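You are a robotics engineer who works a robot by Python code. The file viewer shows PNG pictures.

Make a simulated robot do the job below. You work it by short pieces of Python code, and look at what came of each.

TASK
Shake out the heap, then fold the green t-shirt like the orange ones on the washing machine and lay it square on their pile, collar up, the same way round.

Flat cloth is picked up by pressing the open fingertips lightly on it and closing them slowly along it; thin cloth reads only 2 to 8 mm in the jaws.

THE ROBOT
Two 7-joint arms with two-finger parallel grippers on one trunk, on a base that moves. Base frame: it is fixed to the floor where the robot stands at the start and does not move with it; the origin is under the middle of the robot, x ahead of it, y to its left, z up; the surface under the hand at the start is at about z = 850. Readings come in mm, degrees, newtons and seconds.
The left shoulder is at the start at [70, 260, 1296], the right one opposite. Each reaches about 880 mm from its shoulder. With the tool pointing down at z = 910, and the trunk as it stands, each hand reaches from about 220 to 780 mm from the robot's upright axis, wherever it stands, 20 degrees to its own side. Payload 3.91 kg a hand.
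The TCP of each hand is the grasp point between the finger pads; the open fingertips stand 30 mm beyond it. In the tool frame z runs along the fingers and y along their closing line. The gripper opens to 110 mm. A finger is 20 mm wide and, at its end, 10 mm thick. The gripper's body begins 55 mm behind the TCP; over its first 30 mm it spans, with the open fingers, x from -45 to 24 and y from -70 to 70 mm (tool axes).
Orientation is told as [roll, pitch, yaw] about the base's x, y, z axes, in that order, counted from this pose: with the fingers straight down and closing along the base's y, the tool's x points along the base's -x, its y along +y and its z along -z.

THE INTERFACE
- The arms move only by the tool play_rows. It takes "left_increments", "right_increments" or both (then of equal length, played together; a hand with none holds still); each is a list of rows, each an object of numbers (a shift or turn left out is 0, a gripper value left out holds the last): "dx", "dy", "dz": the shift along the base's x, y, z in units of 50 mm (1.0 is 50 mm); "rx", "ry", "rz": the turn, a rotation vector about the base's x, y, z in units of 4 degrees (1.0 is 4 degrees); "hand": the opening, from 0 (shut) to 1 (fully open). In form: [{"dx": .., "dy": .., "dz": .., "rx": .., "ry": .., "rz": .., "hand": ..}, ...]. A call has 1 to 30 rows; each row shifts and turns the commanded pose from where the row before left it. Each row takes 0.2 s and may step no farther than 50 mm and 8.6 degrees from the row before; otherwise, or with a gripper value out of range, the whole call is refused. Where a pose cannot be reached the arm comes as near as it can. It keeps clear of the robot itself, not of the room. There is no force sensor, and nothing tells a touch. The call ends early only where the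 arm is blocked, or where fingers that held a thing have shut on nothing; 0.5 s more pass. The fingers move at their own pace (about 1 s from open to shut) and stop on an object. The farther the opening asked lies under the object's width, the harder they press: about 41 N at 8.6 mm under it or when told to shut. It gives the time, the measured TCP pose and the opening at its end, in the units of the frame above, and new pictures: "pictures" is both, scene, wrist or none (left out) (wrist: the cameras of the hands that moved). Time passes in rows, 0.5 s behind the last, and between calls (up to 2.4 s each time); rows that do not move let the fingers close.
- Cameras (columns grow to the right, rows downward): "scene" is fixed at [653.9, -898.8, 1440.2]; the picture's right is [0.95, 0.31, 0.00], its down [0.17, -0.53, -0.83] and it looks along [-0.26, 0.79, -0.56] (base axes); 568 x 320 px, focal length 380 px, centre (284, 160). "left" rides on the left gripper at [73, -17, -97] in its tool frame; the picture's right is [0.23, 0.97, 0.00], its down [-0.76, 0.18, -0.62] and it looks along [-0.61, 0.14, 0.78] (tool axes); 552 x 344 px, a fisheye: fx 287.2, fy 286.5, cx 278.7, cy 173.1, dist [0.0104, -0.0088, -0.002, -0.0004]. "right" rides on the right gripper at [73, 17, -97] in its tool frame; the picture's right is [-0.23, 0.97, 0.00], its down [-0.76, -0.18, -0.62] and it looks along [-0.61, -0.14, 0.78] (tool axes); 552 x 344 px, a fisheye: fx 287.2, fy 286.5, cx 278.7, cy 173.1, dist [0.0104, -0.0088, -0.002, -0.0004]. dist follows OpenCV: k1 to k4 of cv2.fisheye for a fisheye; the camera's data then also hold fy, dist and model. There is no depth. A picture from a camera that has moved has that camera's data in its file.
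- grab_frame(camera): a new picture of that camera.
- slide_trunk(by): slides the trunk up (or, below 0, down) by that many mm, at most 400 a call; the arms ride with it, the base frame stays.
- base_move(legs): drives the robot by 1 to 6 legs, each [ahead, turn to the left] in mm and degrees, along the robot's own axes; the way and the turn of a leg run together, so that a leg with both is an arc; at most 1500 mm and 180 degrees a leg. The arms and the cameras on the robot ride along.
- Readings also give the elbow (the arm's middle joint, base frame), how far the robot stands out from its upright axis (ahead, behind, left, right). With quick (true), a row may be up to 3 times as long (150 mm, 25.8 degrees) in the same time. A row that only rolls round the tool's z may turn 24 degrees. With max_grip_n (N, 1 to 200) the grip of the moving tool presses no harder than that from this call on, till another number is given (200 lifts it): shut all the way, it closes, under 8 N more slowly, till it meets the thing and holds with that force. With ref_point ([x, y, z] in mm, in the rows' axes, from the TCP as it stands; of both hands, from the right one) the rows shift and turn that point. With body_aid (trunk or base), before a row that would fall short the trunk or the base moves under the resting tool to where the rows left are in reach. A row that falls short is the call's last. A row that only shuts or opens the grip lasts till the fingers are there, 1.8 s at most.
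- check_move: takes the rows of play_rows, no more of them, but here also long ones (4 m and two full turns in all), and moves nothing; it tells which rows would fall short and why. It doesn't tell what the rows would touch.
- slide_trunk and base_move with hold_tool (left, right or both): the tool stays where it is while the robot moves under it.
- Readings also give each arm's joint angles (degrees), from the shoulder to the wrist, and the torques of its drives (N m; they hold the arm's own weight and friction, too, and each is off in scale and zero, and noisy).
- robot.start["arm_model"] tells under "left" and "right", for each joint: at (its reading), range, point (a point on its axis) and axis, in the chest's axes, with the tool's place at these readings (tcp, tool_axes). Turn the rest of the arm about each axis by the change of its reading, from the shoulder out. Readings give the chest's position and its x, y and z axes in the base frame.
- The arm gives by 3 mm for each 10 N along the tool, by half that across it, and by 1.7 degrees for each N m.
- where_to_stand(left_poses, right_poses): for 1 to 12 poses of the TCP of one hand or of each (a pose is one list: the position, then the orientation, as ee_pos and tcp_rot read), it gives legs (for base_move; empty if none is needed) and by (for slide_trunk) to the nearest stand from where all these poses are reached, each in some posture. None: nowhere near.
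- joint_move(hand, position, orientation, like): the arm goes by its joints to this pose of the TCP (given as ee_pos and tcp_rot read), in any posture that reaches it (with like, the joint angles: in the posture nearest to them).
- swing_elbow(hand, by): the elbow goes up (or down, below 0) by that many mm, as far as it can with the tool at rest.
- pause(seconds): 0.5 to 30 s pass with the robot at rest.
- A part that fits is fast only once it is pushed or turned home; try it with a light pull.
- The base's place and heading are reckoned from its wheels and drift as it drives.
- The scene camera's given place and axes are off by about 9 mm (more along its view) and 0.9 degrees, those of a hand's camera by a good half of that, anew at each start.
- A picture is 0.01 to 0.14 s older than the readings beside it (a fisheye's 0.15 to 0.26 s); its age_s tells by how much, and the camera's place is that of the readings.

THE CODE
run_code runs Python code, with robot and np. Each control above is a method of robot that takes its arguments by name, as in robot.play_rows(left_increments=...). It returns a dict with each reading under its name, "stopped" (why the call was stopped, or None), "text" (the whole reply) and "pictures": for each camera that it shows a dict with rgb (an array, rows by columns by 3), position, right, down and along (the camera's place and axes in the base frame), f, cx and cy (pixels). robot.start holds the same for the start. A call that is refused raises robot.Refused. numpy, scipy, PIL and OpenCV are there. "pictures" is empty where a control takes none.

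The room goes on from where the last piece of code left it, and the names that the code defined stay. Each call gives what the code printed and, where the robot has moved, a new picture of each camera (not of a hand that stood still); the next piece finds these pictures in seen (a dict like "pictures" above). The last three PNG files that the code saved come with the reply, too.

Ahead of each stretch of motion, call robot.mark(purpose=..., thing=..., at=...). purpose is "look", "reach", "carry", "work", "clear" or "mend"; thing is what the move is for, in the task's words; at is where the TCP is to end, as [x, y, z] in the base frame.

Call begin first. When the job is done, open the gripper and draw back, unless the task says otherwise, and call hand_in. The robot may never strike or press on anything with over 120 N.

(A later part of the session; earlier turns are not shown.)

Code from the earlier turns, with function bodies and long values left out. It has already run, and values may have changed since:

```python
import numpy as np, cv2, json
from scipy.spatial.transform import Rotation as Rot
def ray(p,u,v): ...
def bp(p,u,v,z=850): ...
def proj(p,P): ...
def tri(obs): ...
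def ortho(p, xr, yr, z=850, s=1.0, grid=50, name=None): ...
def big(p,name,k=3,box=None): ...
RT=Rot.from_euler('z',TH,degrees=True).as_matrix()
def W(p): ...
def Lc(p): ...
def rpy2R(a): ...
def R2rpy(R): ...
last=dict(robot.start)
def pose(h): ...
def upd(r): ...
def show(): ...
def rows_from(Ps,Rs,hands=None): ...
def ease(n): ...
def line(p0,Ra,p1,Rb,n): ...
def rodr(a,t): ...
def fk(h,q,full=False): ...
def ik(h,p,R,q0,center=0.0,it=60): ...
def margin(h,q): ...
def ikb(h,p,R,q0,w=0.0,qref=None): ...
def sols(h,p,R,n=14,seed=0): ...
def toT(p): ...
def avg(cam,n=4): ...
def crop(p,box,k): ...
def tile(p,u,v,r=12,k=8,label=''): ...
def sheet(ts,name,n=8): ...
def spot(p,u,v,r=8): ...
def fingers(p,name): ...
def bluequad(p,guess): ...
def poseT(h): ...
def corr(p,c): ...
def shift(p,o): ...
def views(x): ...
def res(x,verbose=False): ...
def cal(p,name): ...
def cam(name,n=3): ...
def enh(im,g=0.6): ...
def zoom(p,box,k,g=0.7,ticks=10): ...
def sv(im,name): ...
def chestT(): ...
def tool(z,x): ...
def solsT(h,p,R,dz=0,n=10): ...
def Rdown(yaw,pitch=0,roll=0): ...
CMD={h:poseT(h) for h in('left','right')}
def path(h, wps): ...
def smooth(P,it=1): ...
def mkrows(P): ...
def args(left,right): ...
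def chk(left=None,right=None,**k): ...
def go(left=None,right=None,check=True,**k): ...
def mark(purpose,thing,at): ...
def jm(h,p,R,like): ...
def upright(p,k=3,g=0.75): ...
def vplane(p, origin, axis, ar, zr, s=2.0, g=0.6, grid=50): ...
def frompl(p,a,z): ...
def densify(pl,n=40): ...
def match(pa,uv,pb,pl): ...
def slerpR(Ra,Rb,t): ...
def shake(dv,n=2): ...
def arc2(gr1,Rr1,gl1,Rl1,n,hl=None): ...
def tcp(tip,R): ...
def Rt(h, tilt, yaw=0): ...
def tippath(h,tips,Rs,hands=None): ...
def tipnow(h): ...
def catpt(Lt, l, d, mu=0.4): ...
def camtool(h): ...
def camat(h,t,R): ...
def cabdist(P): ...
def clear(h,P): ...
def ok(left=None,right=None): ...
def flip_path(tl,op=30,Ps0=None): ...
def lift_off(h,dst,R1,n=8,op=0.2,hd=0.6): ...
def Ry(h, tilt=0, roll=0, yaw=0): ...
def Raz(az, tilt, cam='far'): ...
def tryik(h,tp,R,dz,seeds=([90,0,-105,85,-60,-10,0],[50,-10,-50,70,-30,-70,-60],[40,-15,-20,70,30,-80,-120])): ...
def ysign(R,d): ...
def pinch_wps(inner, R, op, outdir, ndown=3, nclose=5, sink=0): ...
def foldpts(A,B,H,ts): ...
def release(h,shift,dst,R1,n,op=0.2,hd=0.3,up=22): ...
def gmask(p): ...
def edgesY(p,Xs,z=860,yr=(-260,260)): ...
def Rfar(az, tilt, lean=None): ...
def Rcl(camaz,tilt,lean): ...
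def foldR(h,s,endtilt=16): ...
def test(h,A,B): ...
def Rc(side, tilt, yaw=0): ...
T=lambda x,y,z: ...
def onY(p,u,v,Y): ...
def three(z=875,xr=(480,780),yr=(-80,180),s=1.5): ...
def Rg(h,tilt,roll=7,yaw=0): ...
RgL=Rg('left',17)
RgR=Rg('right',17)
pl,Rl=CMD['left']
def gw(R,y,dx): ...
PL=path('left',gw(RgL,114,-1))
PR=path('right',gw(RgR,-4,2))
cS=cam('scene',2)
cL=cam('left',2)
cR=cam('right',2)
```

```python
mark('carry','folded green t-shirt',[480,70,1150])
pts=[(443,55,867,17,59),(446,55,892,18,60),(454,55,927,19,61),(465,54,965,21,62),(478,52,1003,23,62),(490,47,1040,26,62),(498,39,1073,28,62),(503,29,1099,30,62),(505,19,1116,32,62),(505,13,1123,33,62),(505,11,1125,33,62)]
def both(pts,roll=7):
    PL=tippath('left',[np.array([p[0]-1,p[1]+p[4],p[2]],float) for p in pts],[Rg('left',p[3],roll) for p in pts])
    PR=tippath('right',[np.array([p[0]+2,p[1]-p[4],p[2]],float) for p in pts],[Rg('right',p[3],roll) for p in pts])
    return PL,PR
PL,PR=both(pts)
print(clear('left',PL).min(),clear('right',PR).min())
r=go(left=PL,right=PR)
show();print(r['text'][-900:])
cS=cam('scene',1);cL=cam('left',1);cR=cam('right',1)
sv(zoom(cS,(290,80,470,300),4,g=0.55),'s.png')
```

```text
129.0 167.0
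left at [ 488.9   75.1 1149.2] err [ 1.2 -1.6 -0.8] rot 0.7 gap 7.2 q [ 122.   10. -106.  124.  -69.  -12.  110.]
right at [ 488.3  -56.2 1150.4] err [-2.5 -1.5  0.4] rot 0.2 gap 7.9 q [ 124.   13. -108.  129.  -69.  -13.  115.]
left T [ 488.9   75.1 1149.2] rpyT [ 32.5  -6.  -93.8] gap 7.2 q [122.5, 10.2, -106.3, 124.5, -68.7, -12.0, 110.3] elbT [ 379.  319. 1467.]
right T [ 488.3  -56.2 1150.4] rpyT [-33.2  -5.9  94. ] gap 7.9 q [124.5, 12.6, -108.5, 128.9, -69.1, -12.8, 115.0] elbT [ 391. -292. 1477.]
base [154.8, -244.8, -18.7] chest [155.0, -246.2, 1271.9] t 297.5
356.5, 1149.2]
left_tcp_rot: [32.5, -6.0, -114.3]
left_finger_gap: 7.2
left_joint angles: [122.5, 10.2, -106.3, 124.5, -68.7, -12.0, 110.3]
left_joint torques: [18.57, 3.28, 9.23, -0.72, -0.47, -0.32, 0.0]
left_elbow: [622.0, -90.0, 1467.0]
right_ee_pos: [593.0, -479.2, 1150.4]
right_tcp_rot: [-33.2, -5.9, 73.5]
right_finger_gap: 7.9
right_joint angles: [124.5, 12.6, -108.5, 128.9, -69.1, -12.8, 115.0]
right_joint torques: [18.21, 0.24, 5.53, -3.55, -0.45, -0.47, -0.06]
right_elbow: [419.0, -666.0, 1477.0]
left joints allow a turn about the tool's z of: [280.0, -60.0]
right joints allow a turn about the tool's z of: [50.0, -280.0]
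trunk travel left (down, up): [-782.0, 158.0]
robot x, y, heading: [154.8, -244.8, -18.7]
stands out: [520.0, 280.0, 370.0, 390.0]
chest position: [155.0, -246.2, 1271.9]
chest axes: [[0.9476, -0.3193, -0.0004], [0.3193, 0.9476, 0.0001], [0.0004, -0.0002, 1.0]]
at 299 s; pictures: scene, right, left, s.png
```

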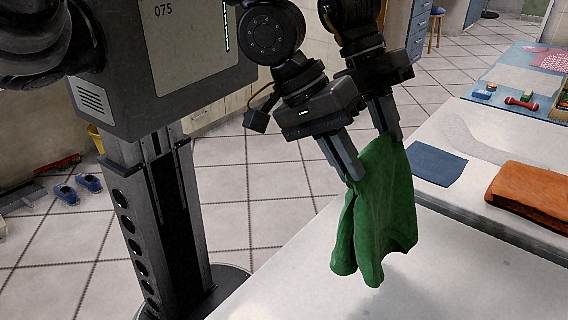

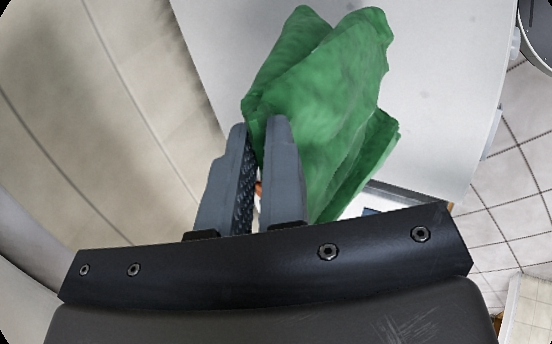

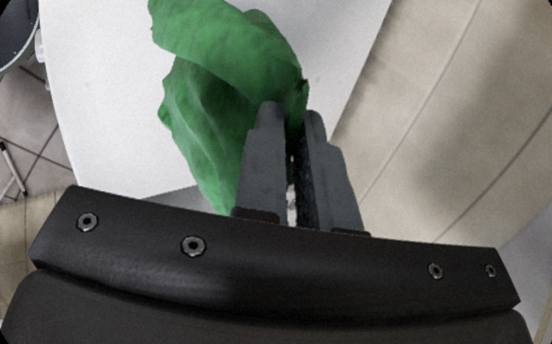

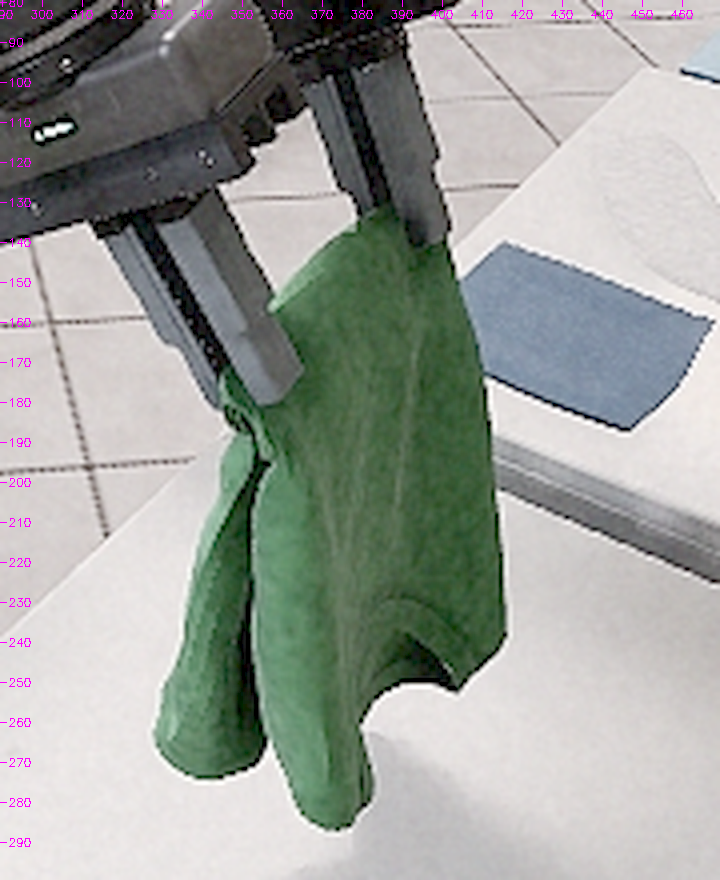

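```python
print('rack foot',[bp(cL,u,v,10).round(0) for u,v in [(8,146),(22,190)]])
print('hem L',tri([(cL,152,14),(cR,400,135)]),'hem R',tri([(cL,160,112),(cR,386,14),(cS,329,265)]))
print('collar',tri([(cS,374,286),(cR,303,6)]))
im=ortho(cS,(-700,500),(-500,1300),0,0.5,100);sv(im,'floor.png')
def pose(h,tip,R):
    Rb=RT@R@Rdown(0).T
    return list(W(tcp(np.array(tip,float),R)))+list(Rot.from_matrix(Rb).as_euler('xyz',degrees=True))
print(pose('left',tipnow('left'),CMD['left'][1]))
L=[pose('left',(x,474+62,z),Rg('left',t)) for x,z,t in [(865,1085,62),(760,1030,52),(652,900,40)]]
R_=[pose('right',(x,474-62,z),Rg('right',t)) for x,z,t in [(865,1085,62),(760,1030,52),(652,900,40)]]
print(robot.where_to_stand(left_poses=L,right_poses=R_)['text'])
for x,z,t in [(865,1085,62),(760,1030,52),(652,900,40)]:
    print(x,tryik('left',np.array([x-5,10+62,z*1.]),Rg('left',t),0),'|',tryik('right',np.array([x-5,10-62,z*1.]),Rg('right',t),0))
```

```text
rack foot [array([-148., -700.,   10.]), array([ -195., -1007.,    10.])]
hem L (array([468.2,  73.7, 956. ]), [1.9, 1.9]) hem R (array([483.8, -55.4, 930.6]), [2.5, 4.0, 3.7])
collar (array([564.4, -70.4, 957.8]), [2.2, 2.2])
[np.float64(639.067537371501), np.float64(-354.606544553414), np.float64(1149.9725773412722), np.float64(33.19610314818338), np.float64(-5.866344504982431), np.float64(-114.32585949462698)]
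legs: [[0.0, 78.7], [382.4, 0.0], [0.0, -78.7]]
by: 0.0
865 [ 76.   5. -68.  53. -25. -42.  -4.] e=0.0 m=28 elb=[ 428.  289. 1191.] | [ 74.  11. -66.  60. -26. -46.  -2.] e=0.0 m=34 elb=[ 442. -284. 1182.]
760 [ 72.  12. -68.  77. -49. -54.  21.] e=0.0 m=35 elb=[ 416.  337. 1166.] | [ 56.  12. -42.  83. -45. -68.  -3.] e=0.0 m=35 elb=[ 401. -294. 1083.]
652 [ 39.   7. -38.  89. -48. -74.  -5.] e=0.0 m=30 elb=[316. 306. 996.] | [ 34.   7. -30.  94. -44. -79. -15.] e=0.0 m=30 elb=[ 307. -273.  972.]
at 299 s; pictures: scene, floor.png
```

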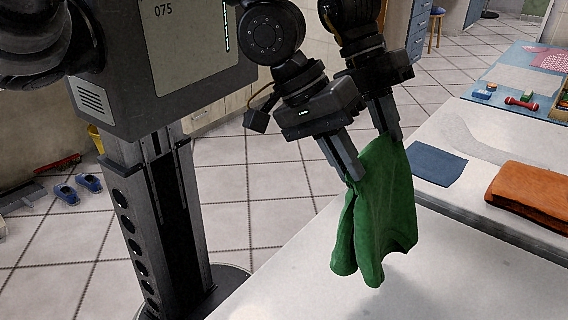

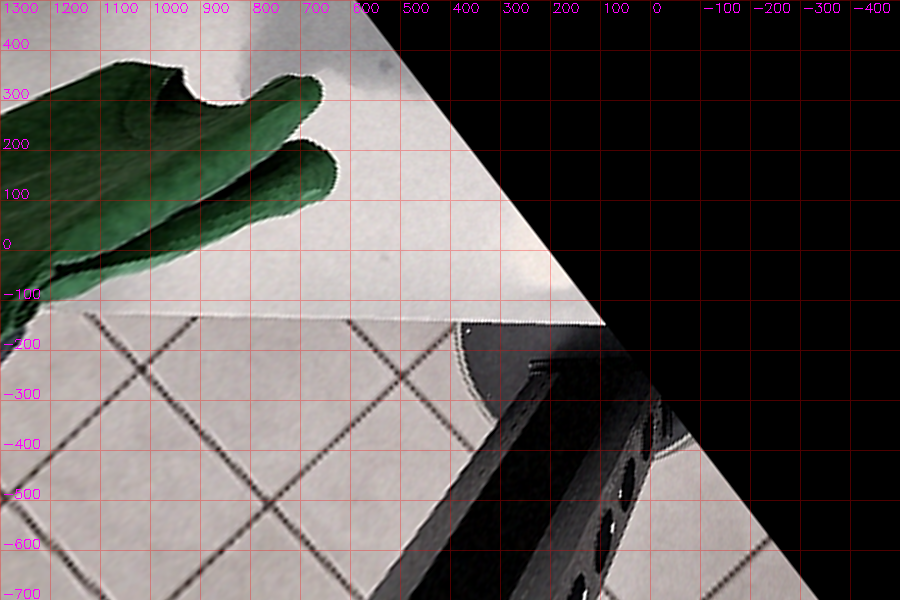

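```python
def baseT():
    x,y,h=last['robot x, y, heading'] if 'robot x, y, heading' in last else r['robot x, y, heading']
    p=Lc(np.array([x,y,0.]));return p[0],p[1],h+20.5
def sim(legs,st):
    x,y,h=st;out=[]
    for s,t in legs:
        for k in range(40):
            h+=t/80;x+=s/40*np.cos(np.radians(h));y+=s/40*np.sin(np.radians(h));h+=t/80;out.append((x,y,h))
    return np.array(out)
st=baseT();print(st)
from scipy.optimize import fsolve
f=lambda v:sim([[-100,v[0]],[v[1],0],[100,-v[0]-st[2]]],st)[-1][:2]-[10,474]
v=fsolve(f,[86,460]);legs=[[-100,round(v[0],1)],[round(v[1]),0],[100,round(-v[0]-st[2],1)]];print(legs)
tr_=sim(legs,st)
e=np.array([395,-302]);ex=tr_[:,0]+e[0]*np.cos(np.radians(tr_[:,2]))-e[1]*np.sin(np.radians(tr_[:,2]));print('max elbow X',ex.max())
mark('carry','folded green t-shirt',[505,474,1150])
r=upd(robot.base_move(legs=[[float(a),float(b)] for a,b in legs]))
print(r['stopped']);show();print(baseT())
for h in ('left','right'): CMD[h]=poseT(h)
cS=cam('scene',1);cL=cam('left',1);cR=cam('right',1)
sv(cL['rgb'],'l.png');sv(cR['rgb'],'r.png')
```

```text
(np.float64(-4.272378172030405), np.float64(9.914750690957817), 1.8000000000000007)
[[-100, np.float64(86.5)], [466, 0], [100, np.float64(-88.3)]]
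max elbow X 470.9838206794914
None
Traceback (most recent call last):
  File "code140", line 18, in <module>
    print(r['stopped']);show();print(baseT())
                        ~~~~^^
  File "code4", line 19, in show
    p,R=pose(h)
        ~~~~^^^
TypeError: pose() missing 2 required positional arguments: 'tip' and 'R'
at 310 s; pictures: scene, right, left
```

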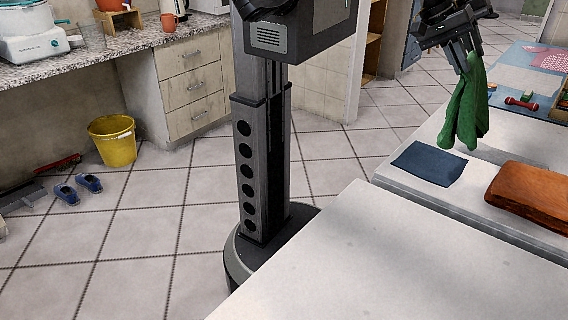

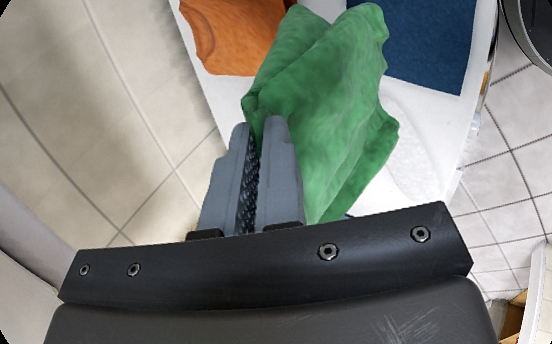

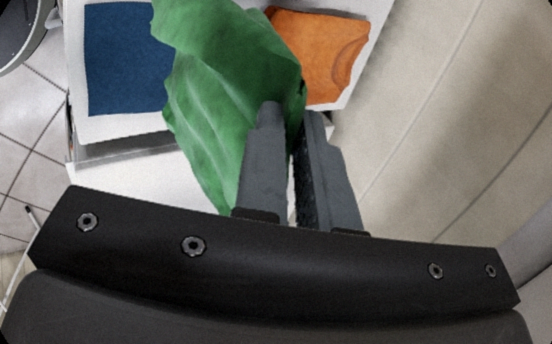

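```python
def pose(h):
    return np.array(last[h+'_ee_pos'],float),Rot.from_euler('xyz',last[h+'_tcp_rot'],degrees=True).as_matrix()@Rdown(0)
show();print(baseT())
old={h:CMD[h] for h in ('left','right')}
for h in ('left','right'):
    p,R=poseT(h);print(h,(p+R[:,2]*30).round(1),np.degrees(Rot.from_matrix(R@old[h][1].T).as_rotvec()).round(1))
cS=cam('scene',3);cL=cam('left',4);cR=cam('right',4)
sv(np.hstack([ortho(c,(580,900),(330,630),888,1.6,25) for c in (cL,cR)]),'o.png')
sv(np.hstack([ortho(c,(340,620),(310,630),851,1.2,25) for c in (cL,cR,cS)]),'b.png')
```

```text
left T [ 474.6  562.6 1148.6] rpyT [ 33.   -5.9 -92.4] gap 7.2 q [122.4, 9.9, -106.3, 124.8, -69.0, -12.6, 110.7] elbT [ 359.  803. 1467.]
right T [ 477.4  431.8 1150.1] rpyT [-33.6  -5.9  95.3] gap 5.4 q [124.5, 12.3, -108.5, 129.1, -69.5, -13.2, 115.7] elbT [ 387.  195. 1477.]
base [310.7, 204.1, -16.9] chest [309.8, 202.8, 1271.9] t 309.8
(np.float64(-15.453277315580168), np.float64(484.98422718291454), 3.6000000000000014)
left [ 490.8  559.3 1123.6] [-0.   0.2  1.4]
right [ 493.7  435.9 1125.2] [ 0.1 -0.4  1.4]
at 311 s; pictures: o.png, b.png
```

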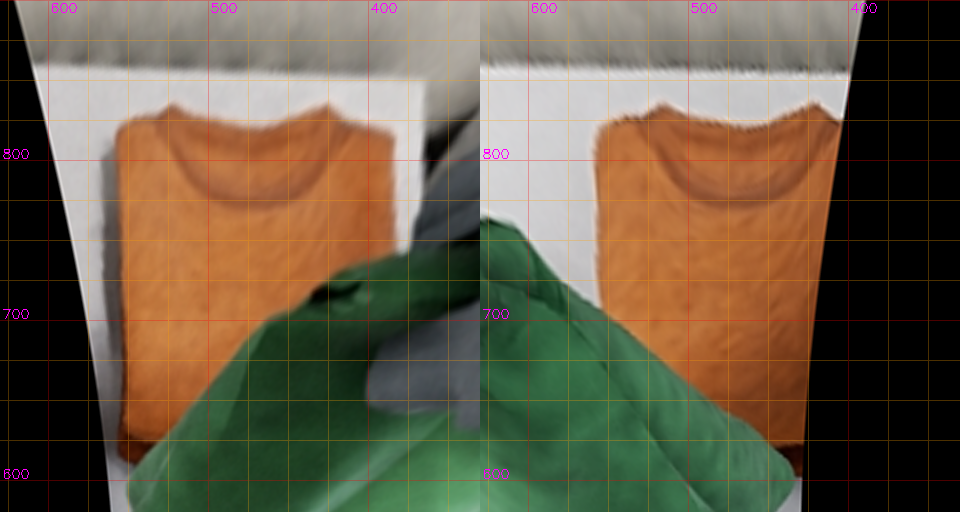

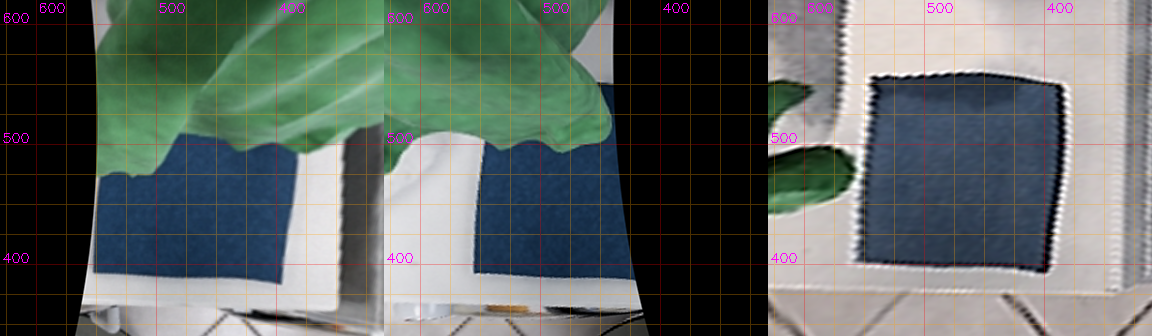

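```python
def pix(c,P): return proj(c,np.array([P],float))[0]
for a,b in (((835,523,888),(835,515,888)),((835,425,888),(835,420,888))):
    print(tri([(cL,*pix(cL,a)),(cR,*pix(cR,b))]))
def setcmd():
    # keep the commanded poses: carry the small steady offsets over the base move
    for h,off in (('left',[1.2,-1.6,-0.8]),('right',[-2.5,-1.5,0.4])):
        p,R=poseT(h);CMD[h]=(p-np.array(off),R)
setcmd()
Yc=473
t0=(tipnow('left')+tipnow('right'))/2
appr=[]
for s in ease(13)[1:]:
    appr.append((t0[0]+(838-t0[0])*s,t0[1]+(Yc-t0[1])*min(1,s*1.5),1125+(1108-1125)*s**2,33+(60-33)*min(1,s*1.7),62))
lay=[(840,Yc,1097,60,62),(836,Yc,1085,60,62),(825,Yc,1077,59,62),(803,Yc,1072,57,62),(774,Yc,1062,54,62),(742,Yc,1043,51,62),(712,Yc,1016,47,62),(686,Yc,984,44,62),(667,Yc,953,41,62),(654,Yc,928,38,62),(647,Yc,914,37,62),(645,Yc,909,36,62)]
PL,PR=both(appr+lay)
print(clear('left',PL),clear('right',PR),max(np.linalg.norm(np.diff(PL[0],axis=0),axis=1)))
chk(PL,PR)
```

```text
(array([847.1, 519.8, 878.9]), [0.0, 0.0])
(array([842.5, 421.3, 882.4]), [0.0, 0.0])
[180. 172. 160. 151. 143. 134. 120. 110.  99.  85.  75.  70.  70.  72.  82.  94.  97.  95.  96. 109. 126. 146. 153. 159. 163. 165.] [154. 152. 146. 141. 135. 130. 115. 103.  91.  78.  68.  63.  64.  66.  77.  88.  92.  89.  91. 103. 115. 118. 124. 130. 135. 136.] 39.6793525527231
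CHECK: every row is in reach
at 311 s; pictures: scene
```

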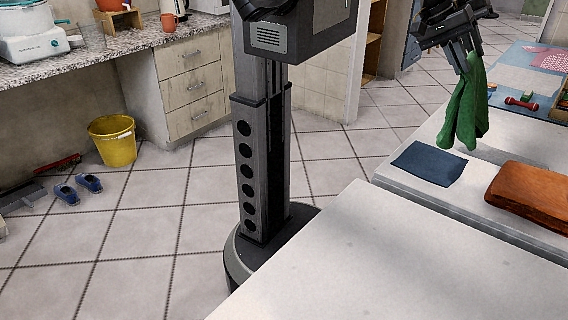

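```python
Yc=472
appr=[]
for s in ease(15)[1:]:
    appr.append((t0[0]+(836-t0[0])*s,t0[1]+(Yc-t0[1])*min(1,s*1.5),1125+(1112-1125)*s**2,33+(60-33)*min(1,s*1.7),62))
PL,PR=both(appr)
mark('carry','folded green t-shirt',[812,472,1128])
r=go(left=PL,right=PR)
show()
cS=cam('scene',1);cL=cam('left',1);cR=cam('right',1)
sv(zoom(cL,(0,0,340,260),3,g=0.6,ticks=20),'l.png');sv(zoom(cR,(212,0,552,260),3,g=0.6,ticks=20),'r.png')
```

```text
left at [ 810.5  537.  1125.9] err [ 1.3 -0.6 -1. ] rot 0.2 gap 6.8 q [ 101.   -3. -121.   52.  -30.  -18.   53.]
right at [ 809.   405.2 1127.1] err [-3.2 -1.2  0.2] rot 0.3 gap 5.4 q [ 104.   12. -122.   68.  -32.  -26.   56.]
left T [ 810.5  537.  1125.9] rpyT [ 60.1  -3.5 -96.2] gap 6.8 q [100.7, -3.3, -121.4, 51.5, -30.5, -18.0, 53.0] elbT [ 413.  722. 1326.]
right T [ 809.   405.2 1127.1] rpyT [-60.2  -3.7  95.9] gap 5.4 q [104.1, 11.7, -122.0, 67.9, -31.8, -25.7, 55.9] elbT [ 440.  199. 1347.]
base [310.7, 204.1, -16.9] chest [309.6, 203.4, 1271.8] t 314.2
at 315 s; pictures: scene, right, left, l.png, r.png
```

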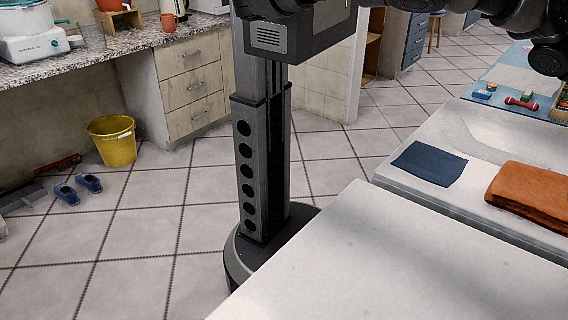

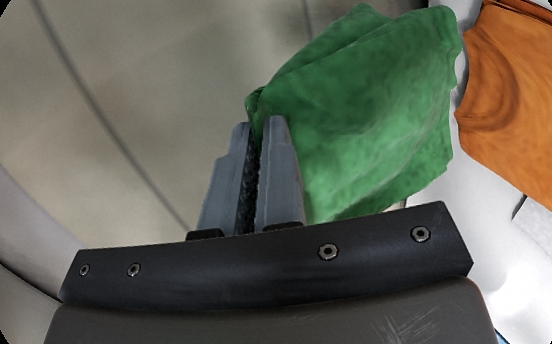

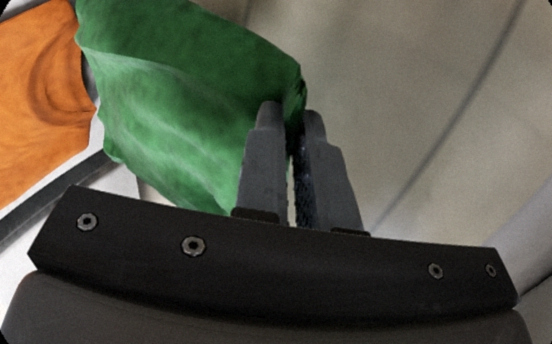

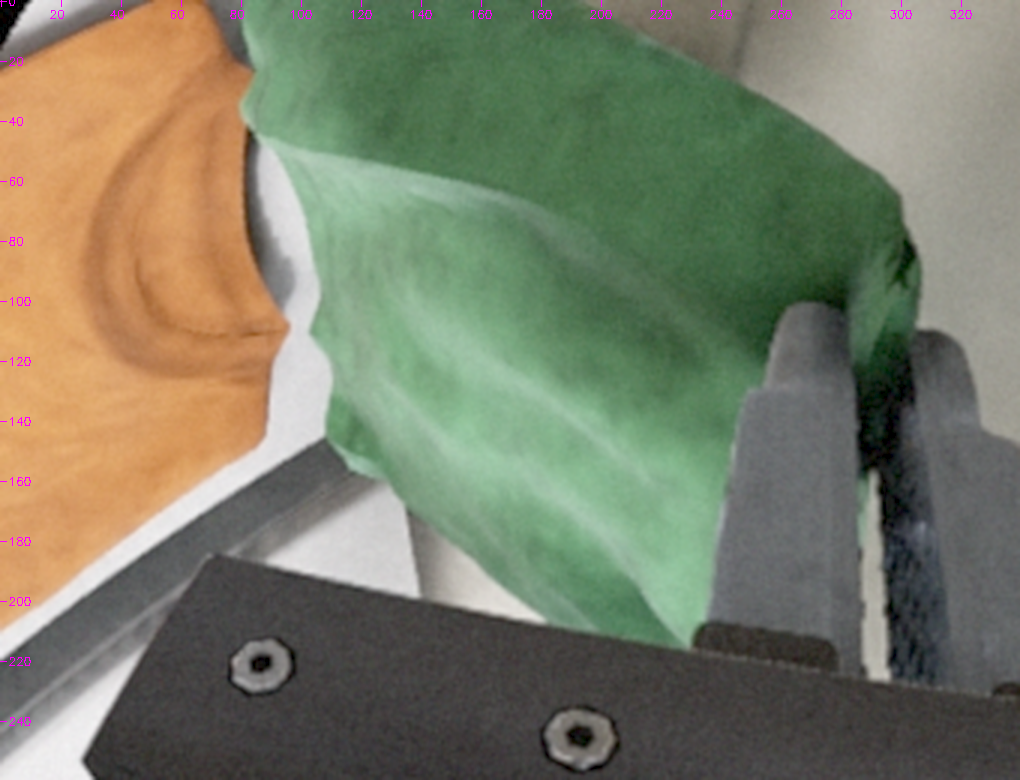

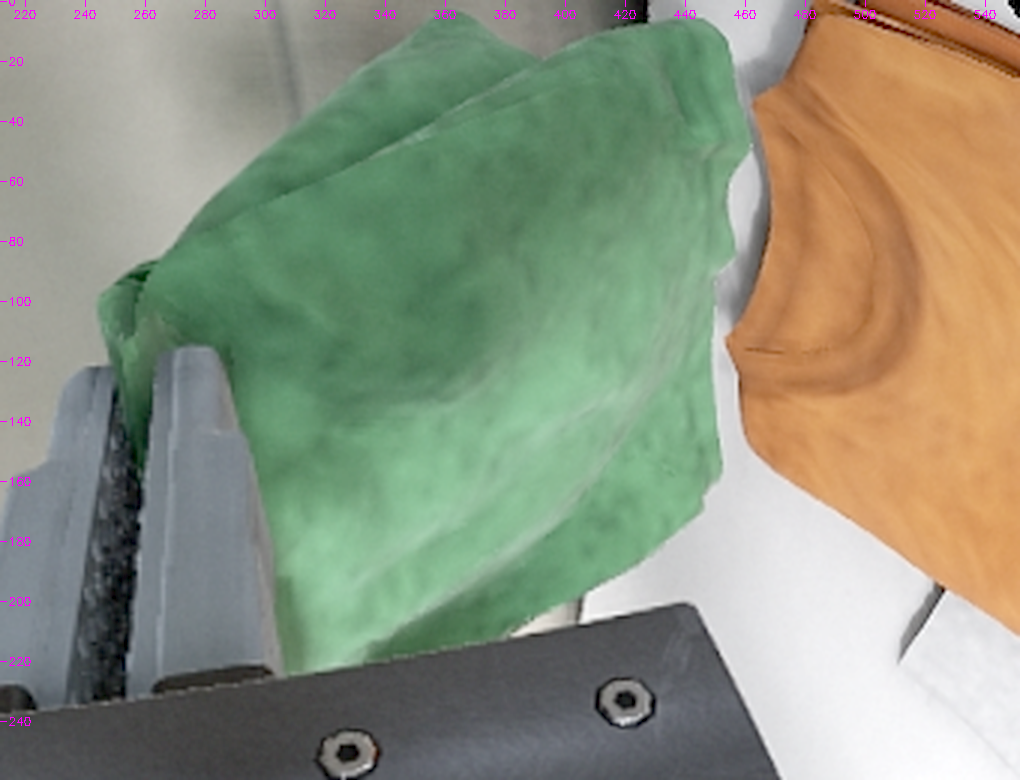

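```python
cL=cam('left',2);cR=cam('right',2)
for a,b in [((80,36),(452,156)),((108,144),(446,8)),((103,110),(461,48)),((96,108),(462,34)),((84,24),(453,114)),((88,145),(482,2)),((70,1),(461,145))]:
    print(a,b,tri([(cL,*a),(cR,*b)]))
sv(np.hstack([ortho(c,(640,930),(330,630),885,1.8,25) for c in (cL,cR)]),'o.png')
sv(np.hstack([ortho(c,(700,930),(330,630),930,1.8,25) for c in (cL,cR)]),'o2.png')
```

```text
(80, 36) (452, 156) (array([816.4, 530.7, 934.7]), [2.3, 2.3])
(108, 144) (446, 8) (array([845. , 389.3, 913.8]), [5.2, 5.2])
(103, 110) (461, 48) (array([843.3, 429.4, 901.5]), [3.5, 3.5])
(96, 108) (462, 34) (array([848.2, 421.6, 882.3]), [0.5, 0.5])
(84, 24) (453, 114) (array([847.7, 521.5, 880.8]), [0.8, 0.8])
(88, 145) (482, 2) (array([826.4, 381.9, 885.6]), [1.0, 1.0])
(70, 1) (461, 145) (array([827.8, 551.2, 889.1]), [2.1, 2.1])
at 316 s; pictures: o.png, o2.png
```

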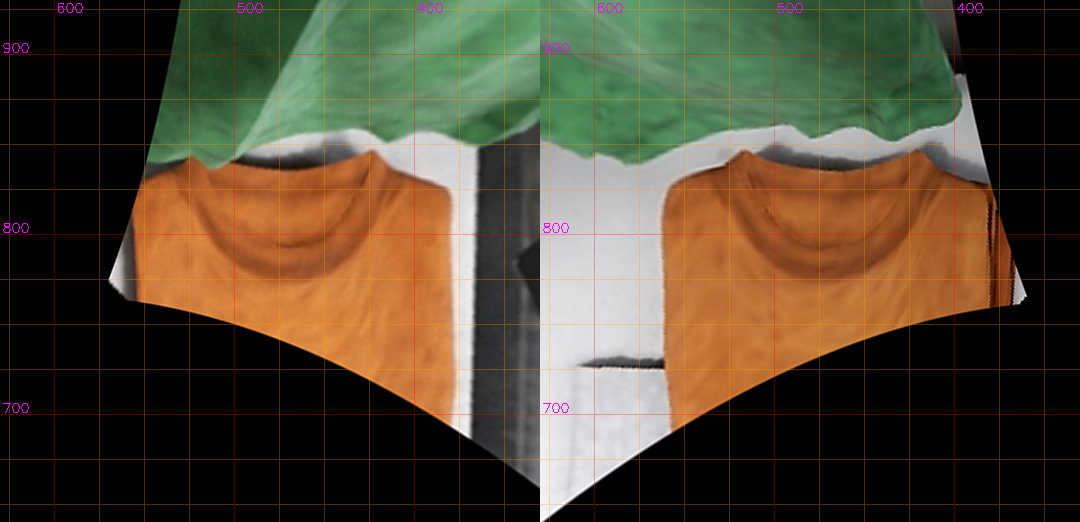

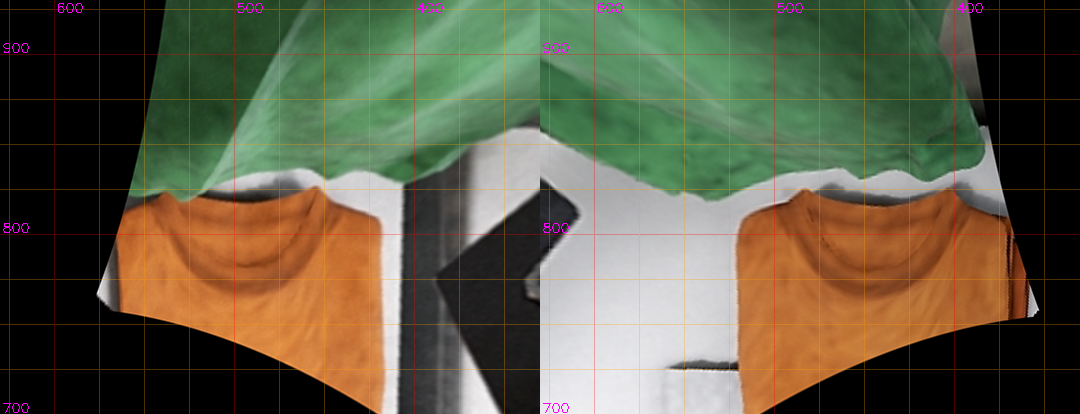

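```python
Yc=470
lay=[(833,471.5,1107,60,62),(827,471,1099,60,62),(816,Yc,1089,59,62),(799,Yc,1079,57,62),(775,Yc,1065,55,62),(745,Yc,1046,52,62),(715,Yc,1020,49,62),(689,Yc,990,46,62),(669,Yc,962,43,62),(657,Yc,942,41,62),(652,Yc,933,40,62)]
PL,PR=both(lay)
print(clear('left',PL).min(),clear('right',PR).min())
mark('carry','folded green t-shirt',[625,470,930])
r=go(left=PL,right=PR)
show()
cS=cam('scene',3);cL=cam('left',3);cR=cam('right',3)
sv(zoom(cS,(448,100,568,250),6,g=0.6),'s.png')
sv(np.hstack([ortho(c,(580,900),(330,630),895,1.6,25) for c in (cL,cR)]),'o.png')
```

```text
68.0 62.0
left at [633.2 534.1 954.7] err [ 1.4 -1.6 -1.1] rot 0.3 gap 6.8 q [  94.    4. -120.   85.  -44.  -31.   72.]
right at [632.5 402.9 956.3] err [-2.3 -1.4  0.5] rot 0.1 gap 5.4 q [  96.   16. -122.   96.  -44.  -36.   76.]
left T [633.2 534.1 954.7] rpyT [ 40.5  -5.3 -94.7] gap 6.8 q [93.8, 3.8, -119.6, 85.3, -44.1, -31.4, 71.9] elbT [ 417.  768. 1281.]
right T [632.5 402.9 956.3] rpyT [-40.1  -5.3  94.5] gap 5.4 q [96.1, 16.3, -122.4, 96.4, -44.5, -35.5, 75.6] elbT [ 443.  170. 1294.]
base [310.7, 204.1, -16.9] chest [309.6, 203.3, 1271.6] t 318.8
at 319 s; pictures: scene, right, left, s.png, o.png
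```

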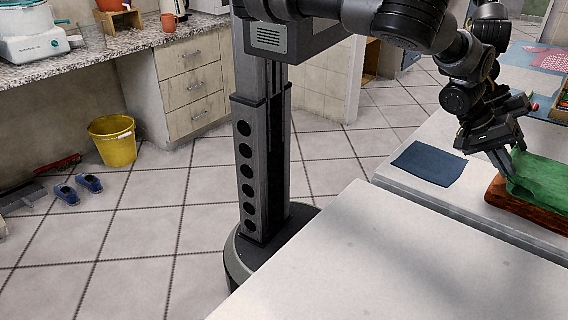

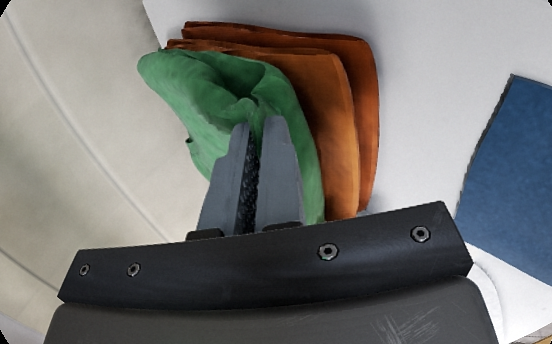

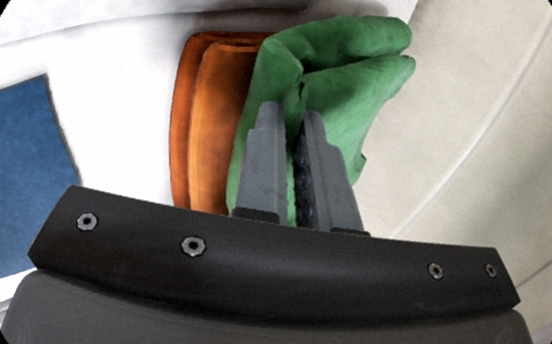

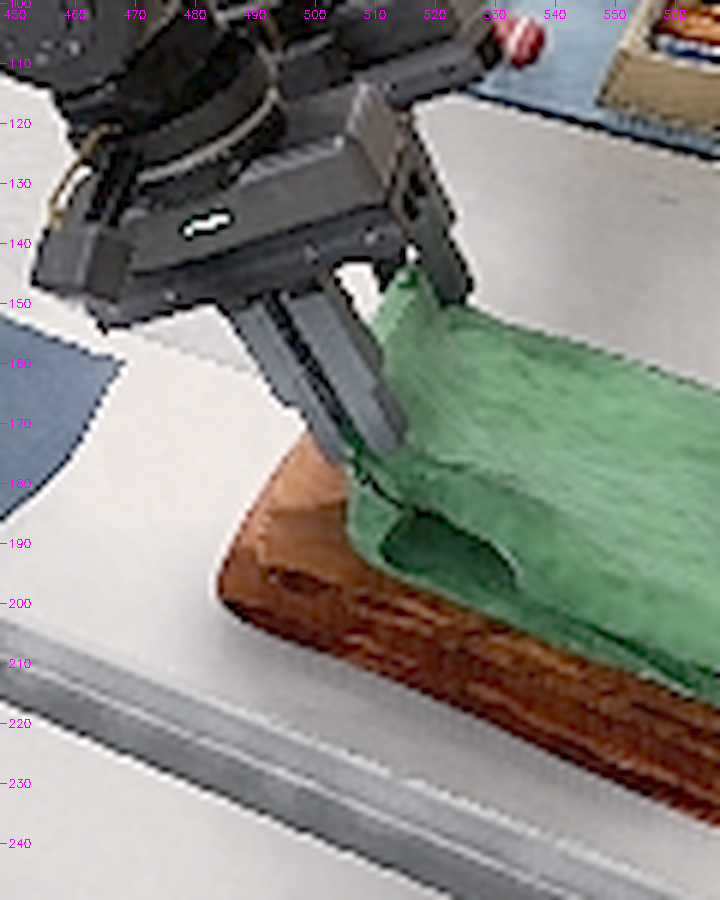

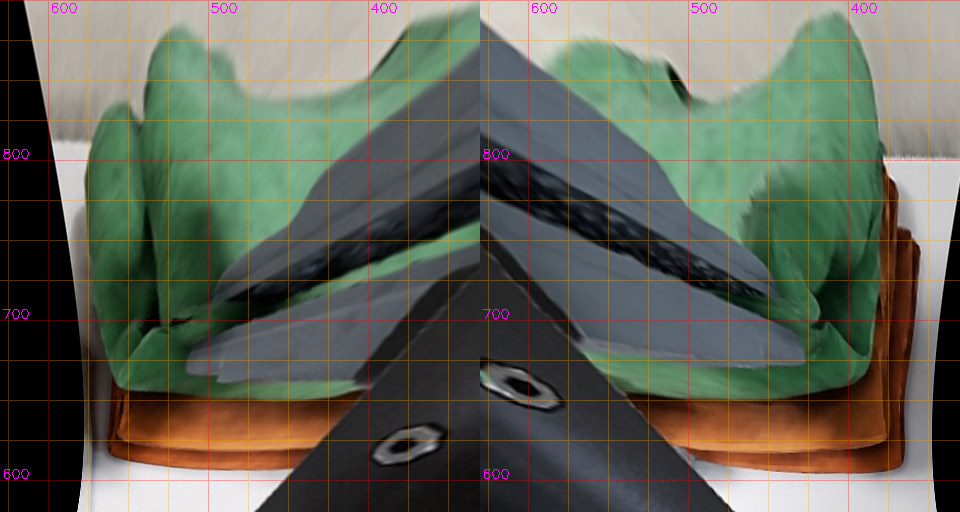

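```python
sv(zoom(cL,(150,0,440,230),4,g=0.6),'l.png');sv(zoom(cR,(112,0,402,230),4,g=0.6),'r.png')
print(tri([(cL,364,158),(cR,139,60)]),tri([(cL,404,83),(cR,186,141)]))
for z in (875,882,889):
    print(z,[bp(cL,u,v,z).round(0)[:2] for u,v in [(203,44),(188,130),(194,210)]],[bp(cR,u,v,z).round(0)[:2] for u,v in [(337,55),(357,130),(358,210)]])
```

```text
(array([861.4, 390. , 899. ]), [0.7, 0.7]) (array([853.6, 508.3, 899. ]), [2.6, 2.6])
875 [array([634., 548.]), array([628., 490.]), array([634., 399.])] [array([638., 387.]), array([629., 440.]), array([630., 532.])]
882 [array([631., 551.]), array([625., 496.]), array([630., 410.])] [array([633., 383.]), array([625., 433.]), array([627., 521.])]
889 [array([627., 554.]), array([621., 503.]), array([626., 422.])] [array([629., 379.]), array([621., 427.]), array([623., 509.])]
at 319 s; pictures: l.png, r.png
```

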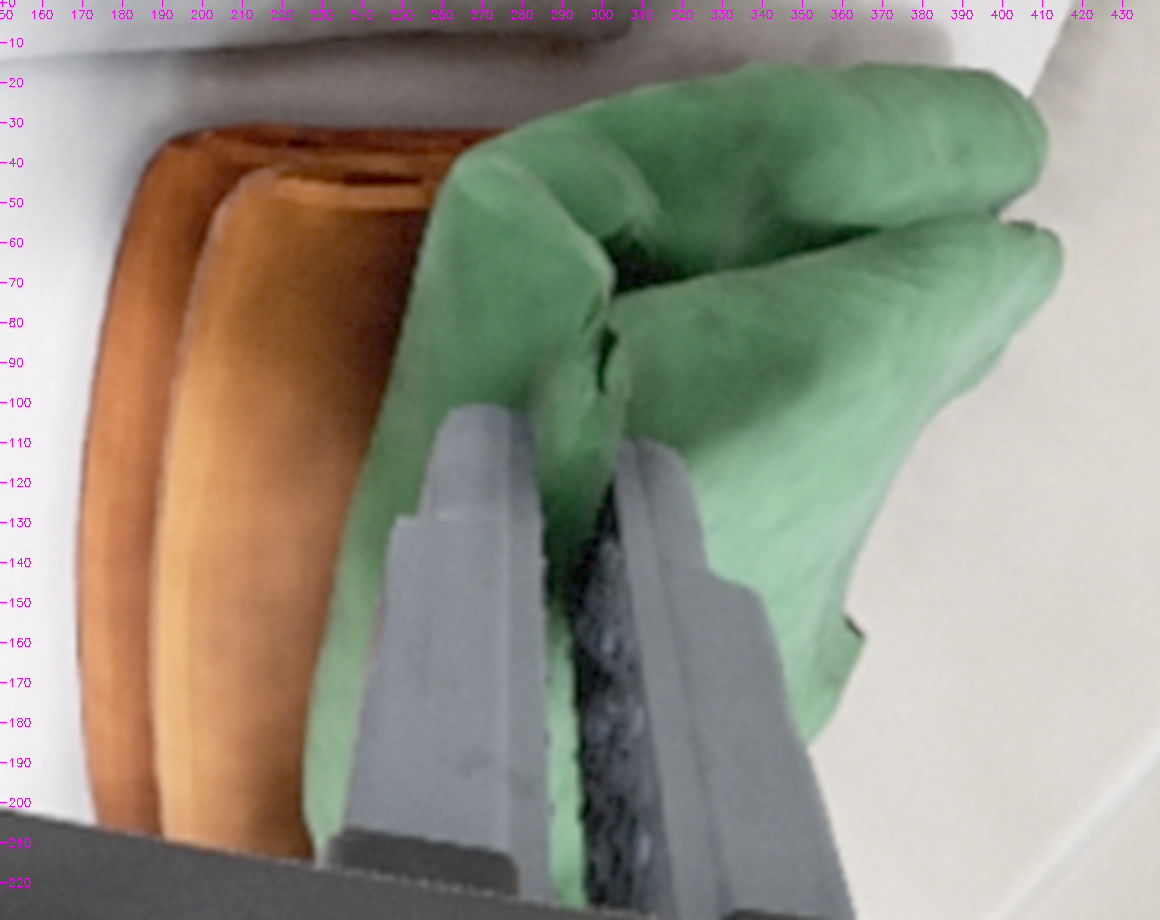

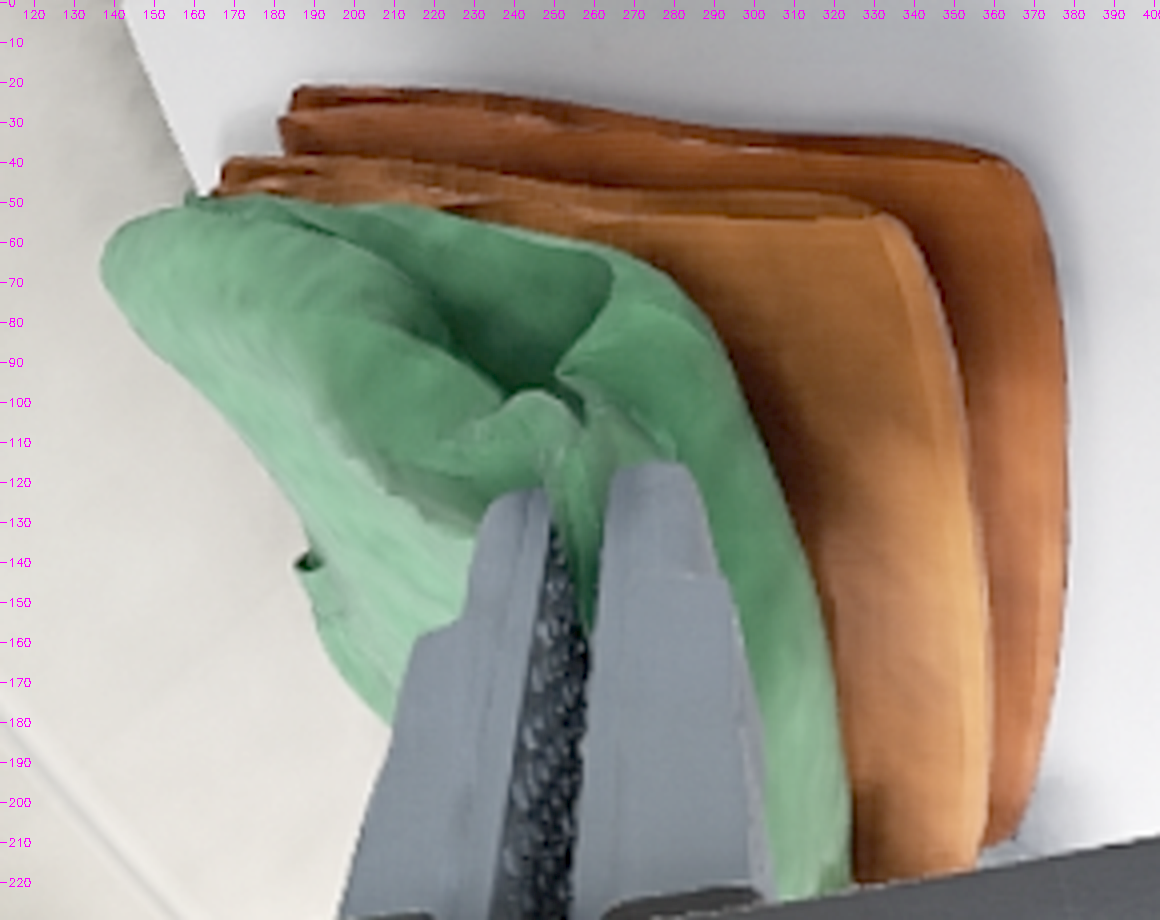

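```python
lay=[(647,469,927,39,62),(641,467,920,38,62),(637,466,914,37,62),(636,466,912,37,62)]
PL,PR=both(lay)
r=go(left=PL,right=PR)
cS=cam('scene',3);cL=cam('left',3);cR=cam('right',3)
sv(zoom(cS,(448,100,568,250),6,g=0.6),'s.png')
sv(zoom(cL,(150,0,440,230),3,g=0.6),'l.png');sv(zoom(cR,(112,0,402,230),3,g=0.6),'r.png')
```

```text
left at [617.9 530.2 934.9] err [ 0.9 -1.5 -0.9] rot 0.1 gap 6.8 q [  92.    3. -119.   85.  -46.  -30.   73.]
right at [617.2 399.  935.9] err [-2.9 -1.3  0.1] rot 0.3 gap 5.4 q [  94.   17. -122.   97.  -45.  -35.   76.]
at 320 s; pictures: scene, right, left, s.png, l.png, r.png
```

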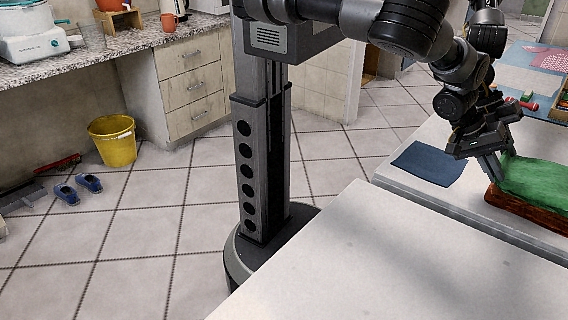

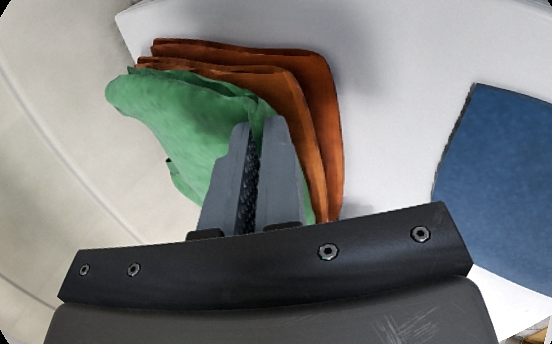

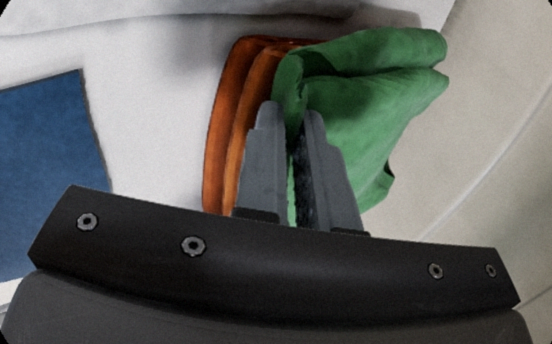

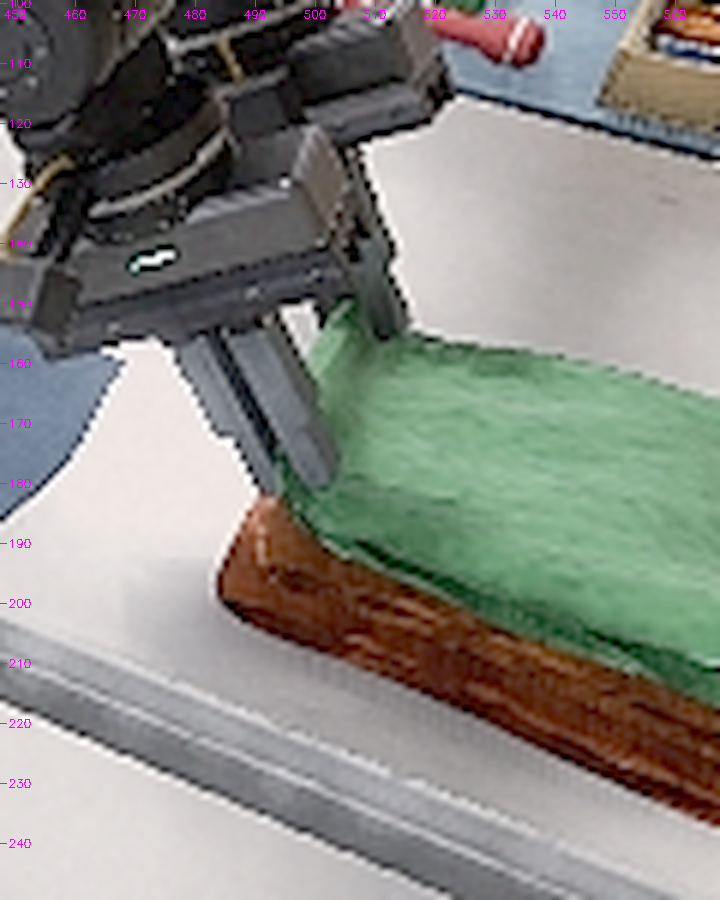

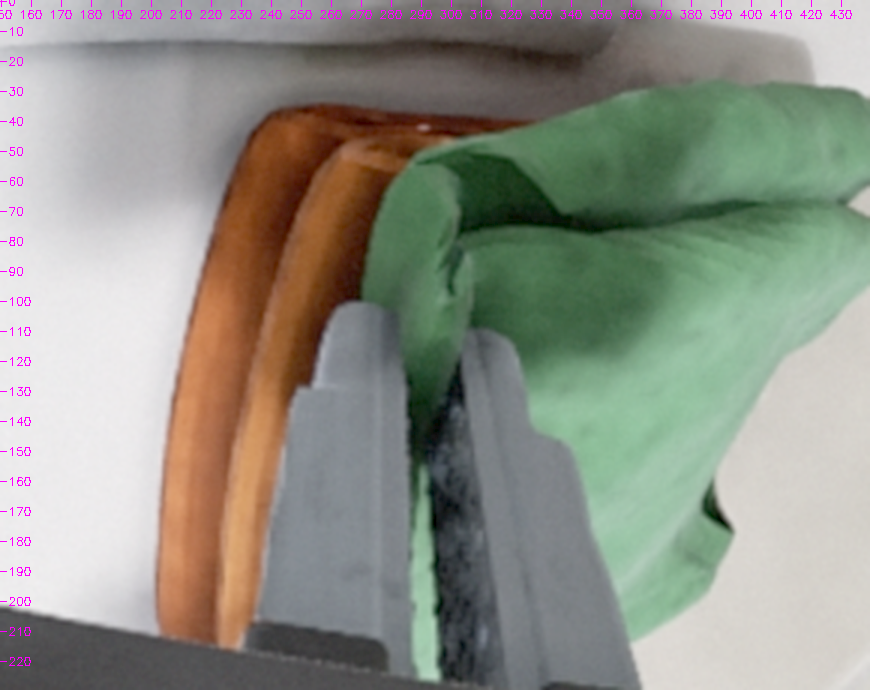

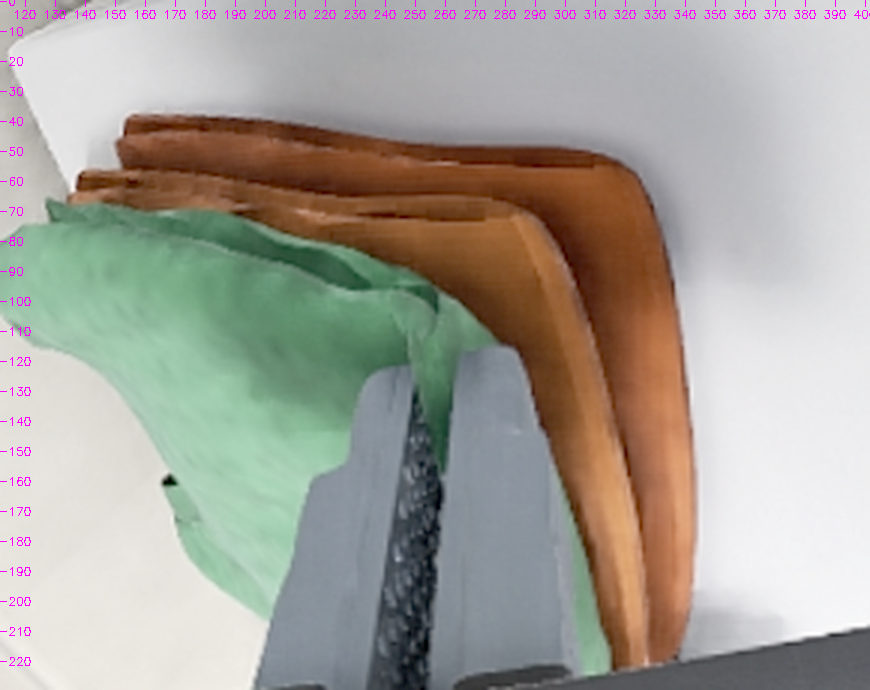

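```python
print('collar',tri([(cL,394,177),(cR,108,105)]),tri([(cL,412,118),(cR,166,160)]))
print('hem corner R',[bp(cR,128,68,z).round(0) for z in (888,895)],'orange shoulder R',[bp(cR,136,62,z).round(0) for z in (880,885)])
for z in (895,902):
    print(z,'green left',[bp(cL,u,v,z).round(0)[:2] for u,v in [(288,52),(330,41),(370,29),(410,28),(440,33)]])
    print(z,'green right',[bp(cR,u,v,z).round(0)[:2] for u,v in [(255,94),(225,82),(185,70),(140,68)]])
for z in (880,):
    print(z,'orange left',[bp(cL,u,v,z).round(0)[:2] for u,v in [(268,47),(295,47)]],'orange right',[bp(cR,u,v,z).round(0)[:2] for u,v in [(283,69),(225,68),(180,63),(140,60)]])
sv(np.hstack([ortho(c,(580,900),(330,630),897,1.6,25) for c in (cL,cR)]),'o.png')
```

```text
collar (array([834.5, 404.7, 920.8]), [4.0, 4.0]) (array([809.9, 489.5, 907.2]), [2.3, 2.3])
hem corner R [array([830., 383., 888.]), array([810., 379., 895.])] orange shoulder R [array([823., 381., 880.]), array([810., 378., 885.])]
895 green left [array([639., 555.]), array([665., 561.]), array([695., 570.]), array([741., 575.]), array([796., 577.])]
895 green right [array([651., 391.]), array([673., 385.]), array([711., 378.]), array([783., 378.])]
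902 green left [array([632., 558.]), array([656., 564.]), array([684., 572.]), array([727., 577.]), array([778., 579.])]
902 green right [array([643., 385.]), array([664., 380.]), array([699., 374.]), array([765., 374.])]
880 orange left [array([638., 551.]), array([656., 550.])] orange right [array([639., 381.]), array([688., 384.]), array([740., 382.]), array([811., 379.])]
at 320 s; pictures: o.png
```

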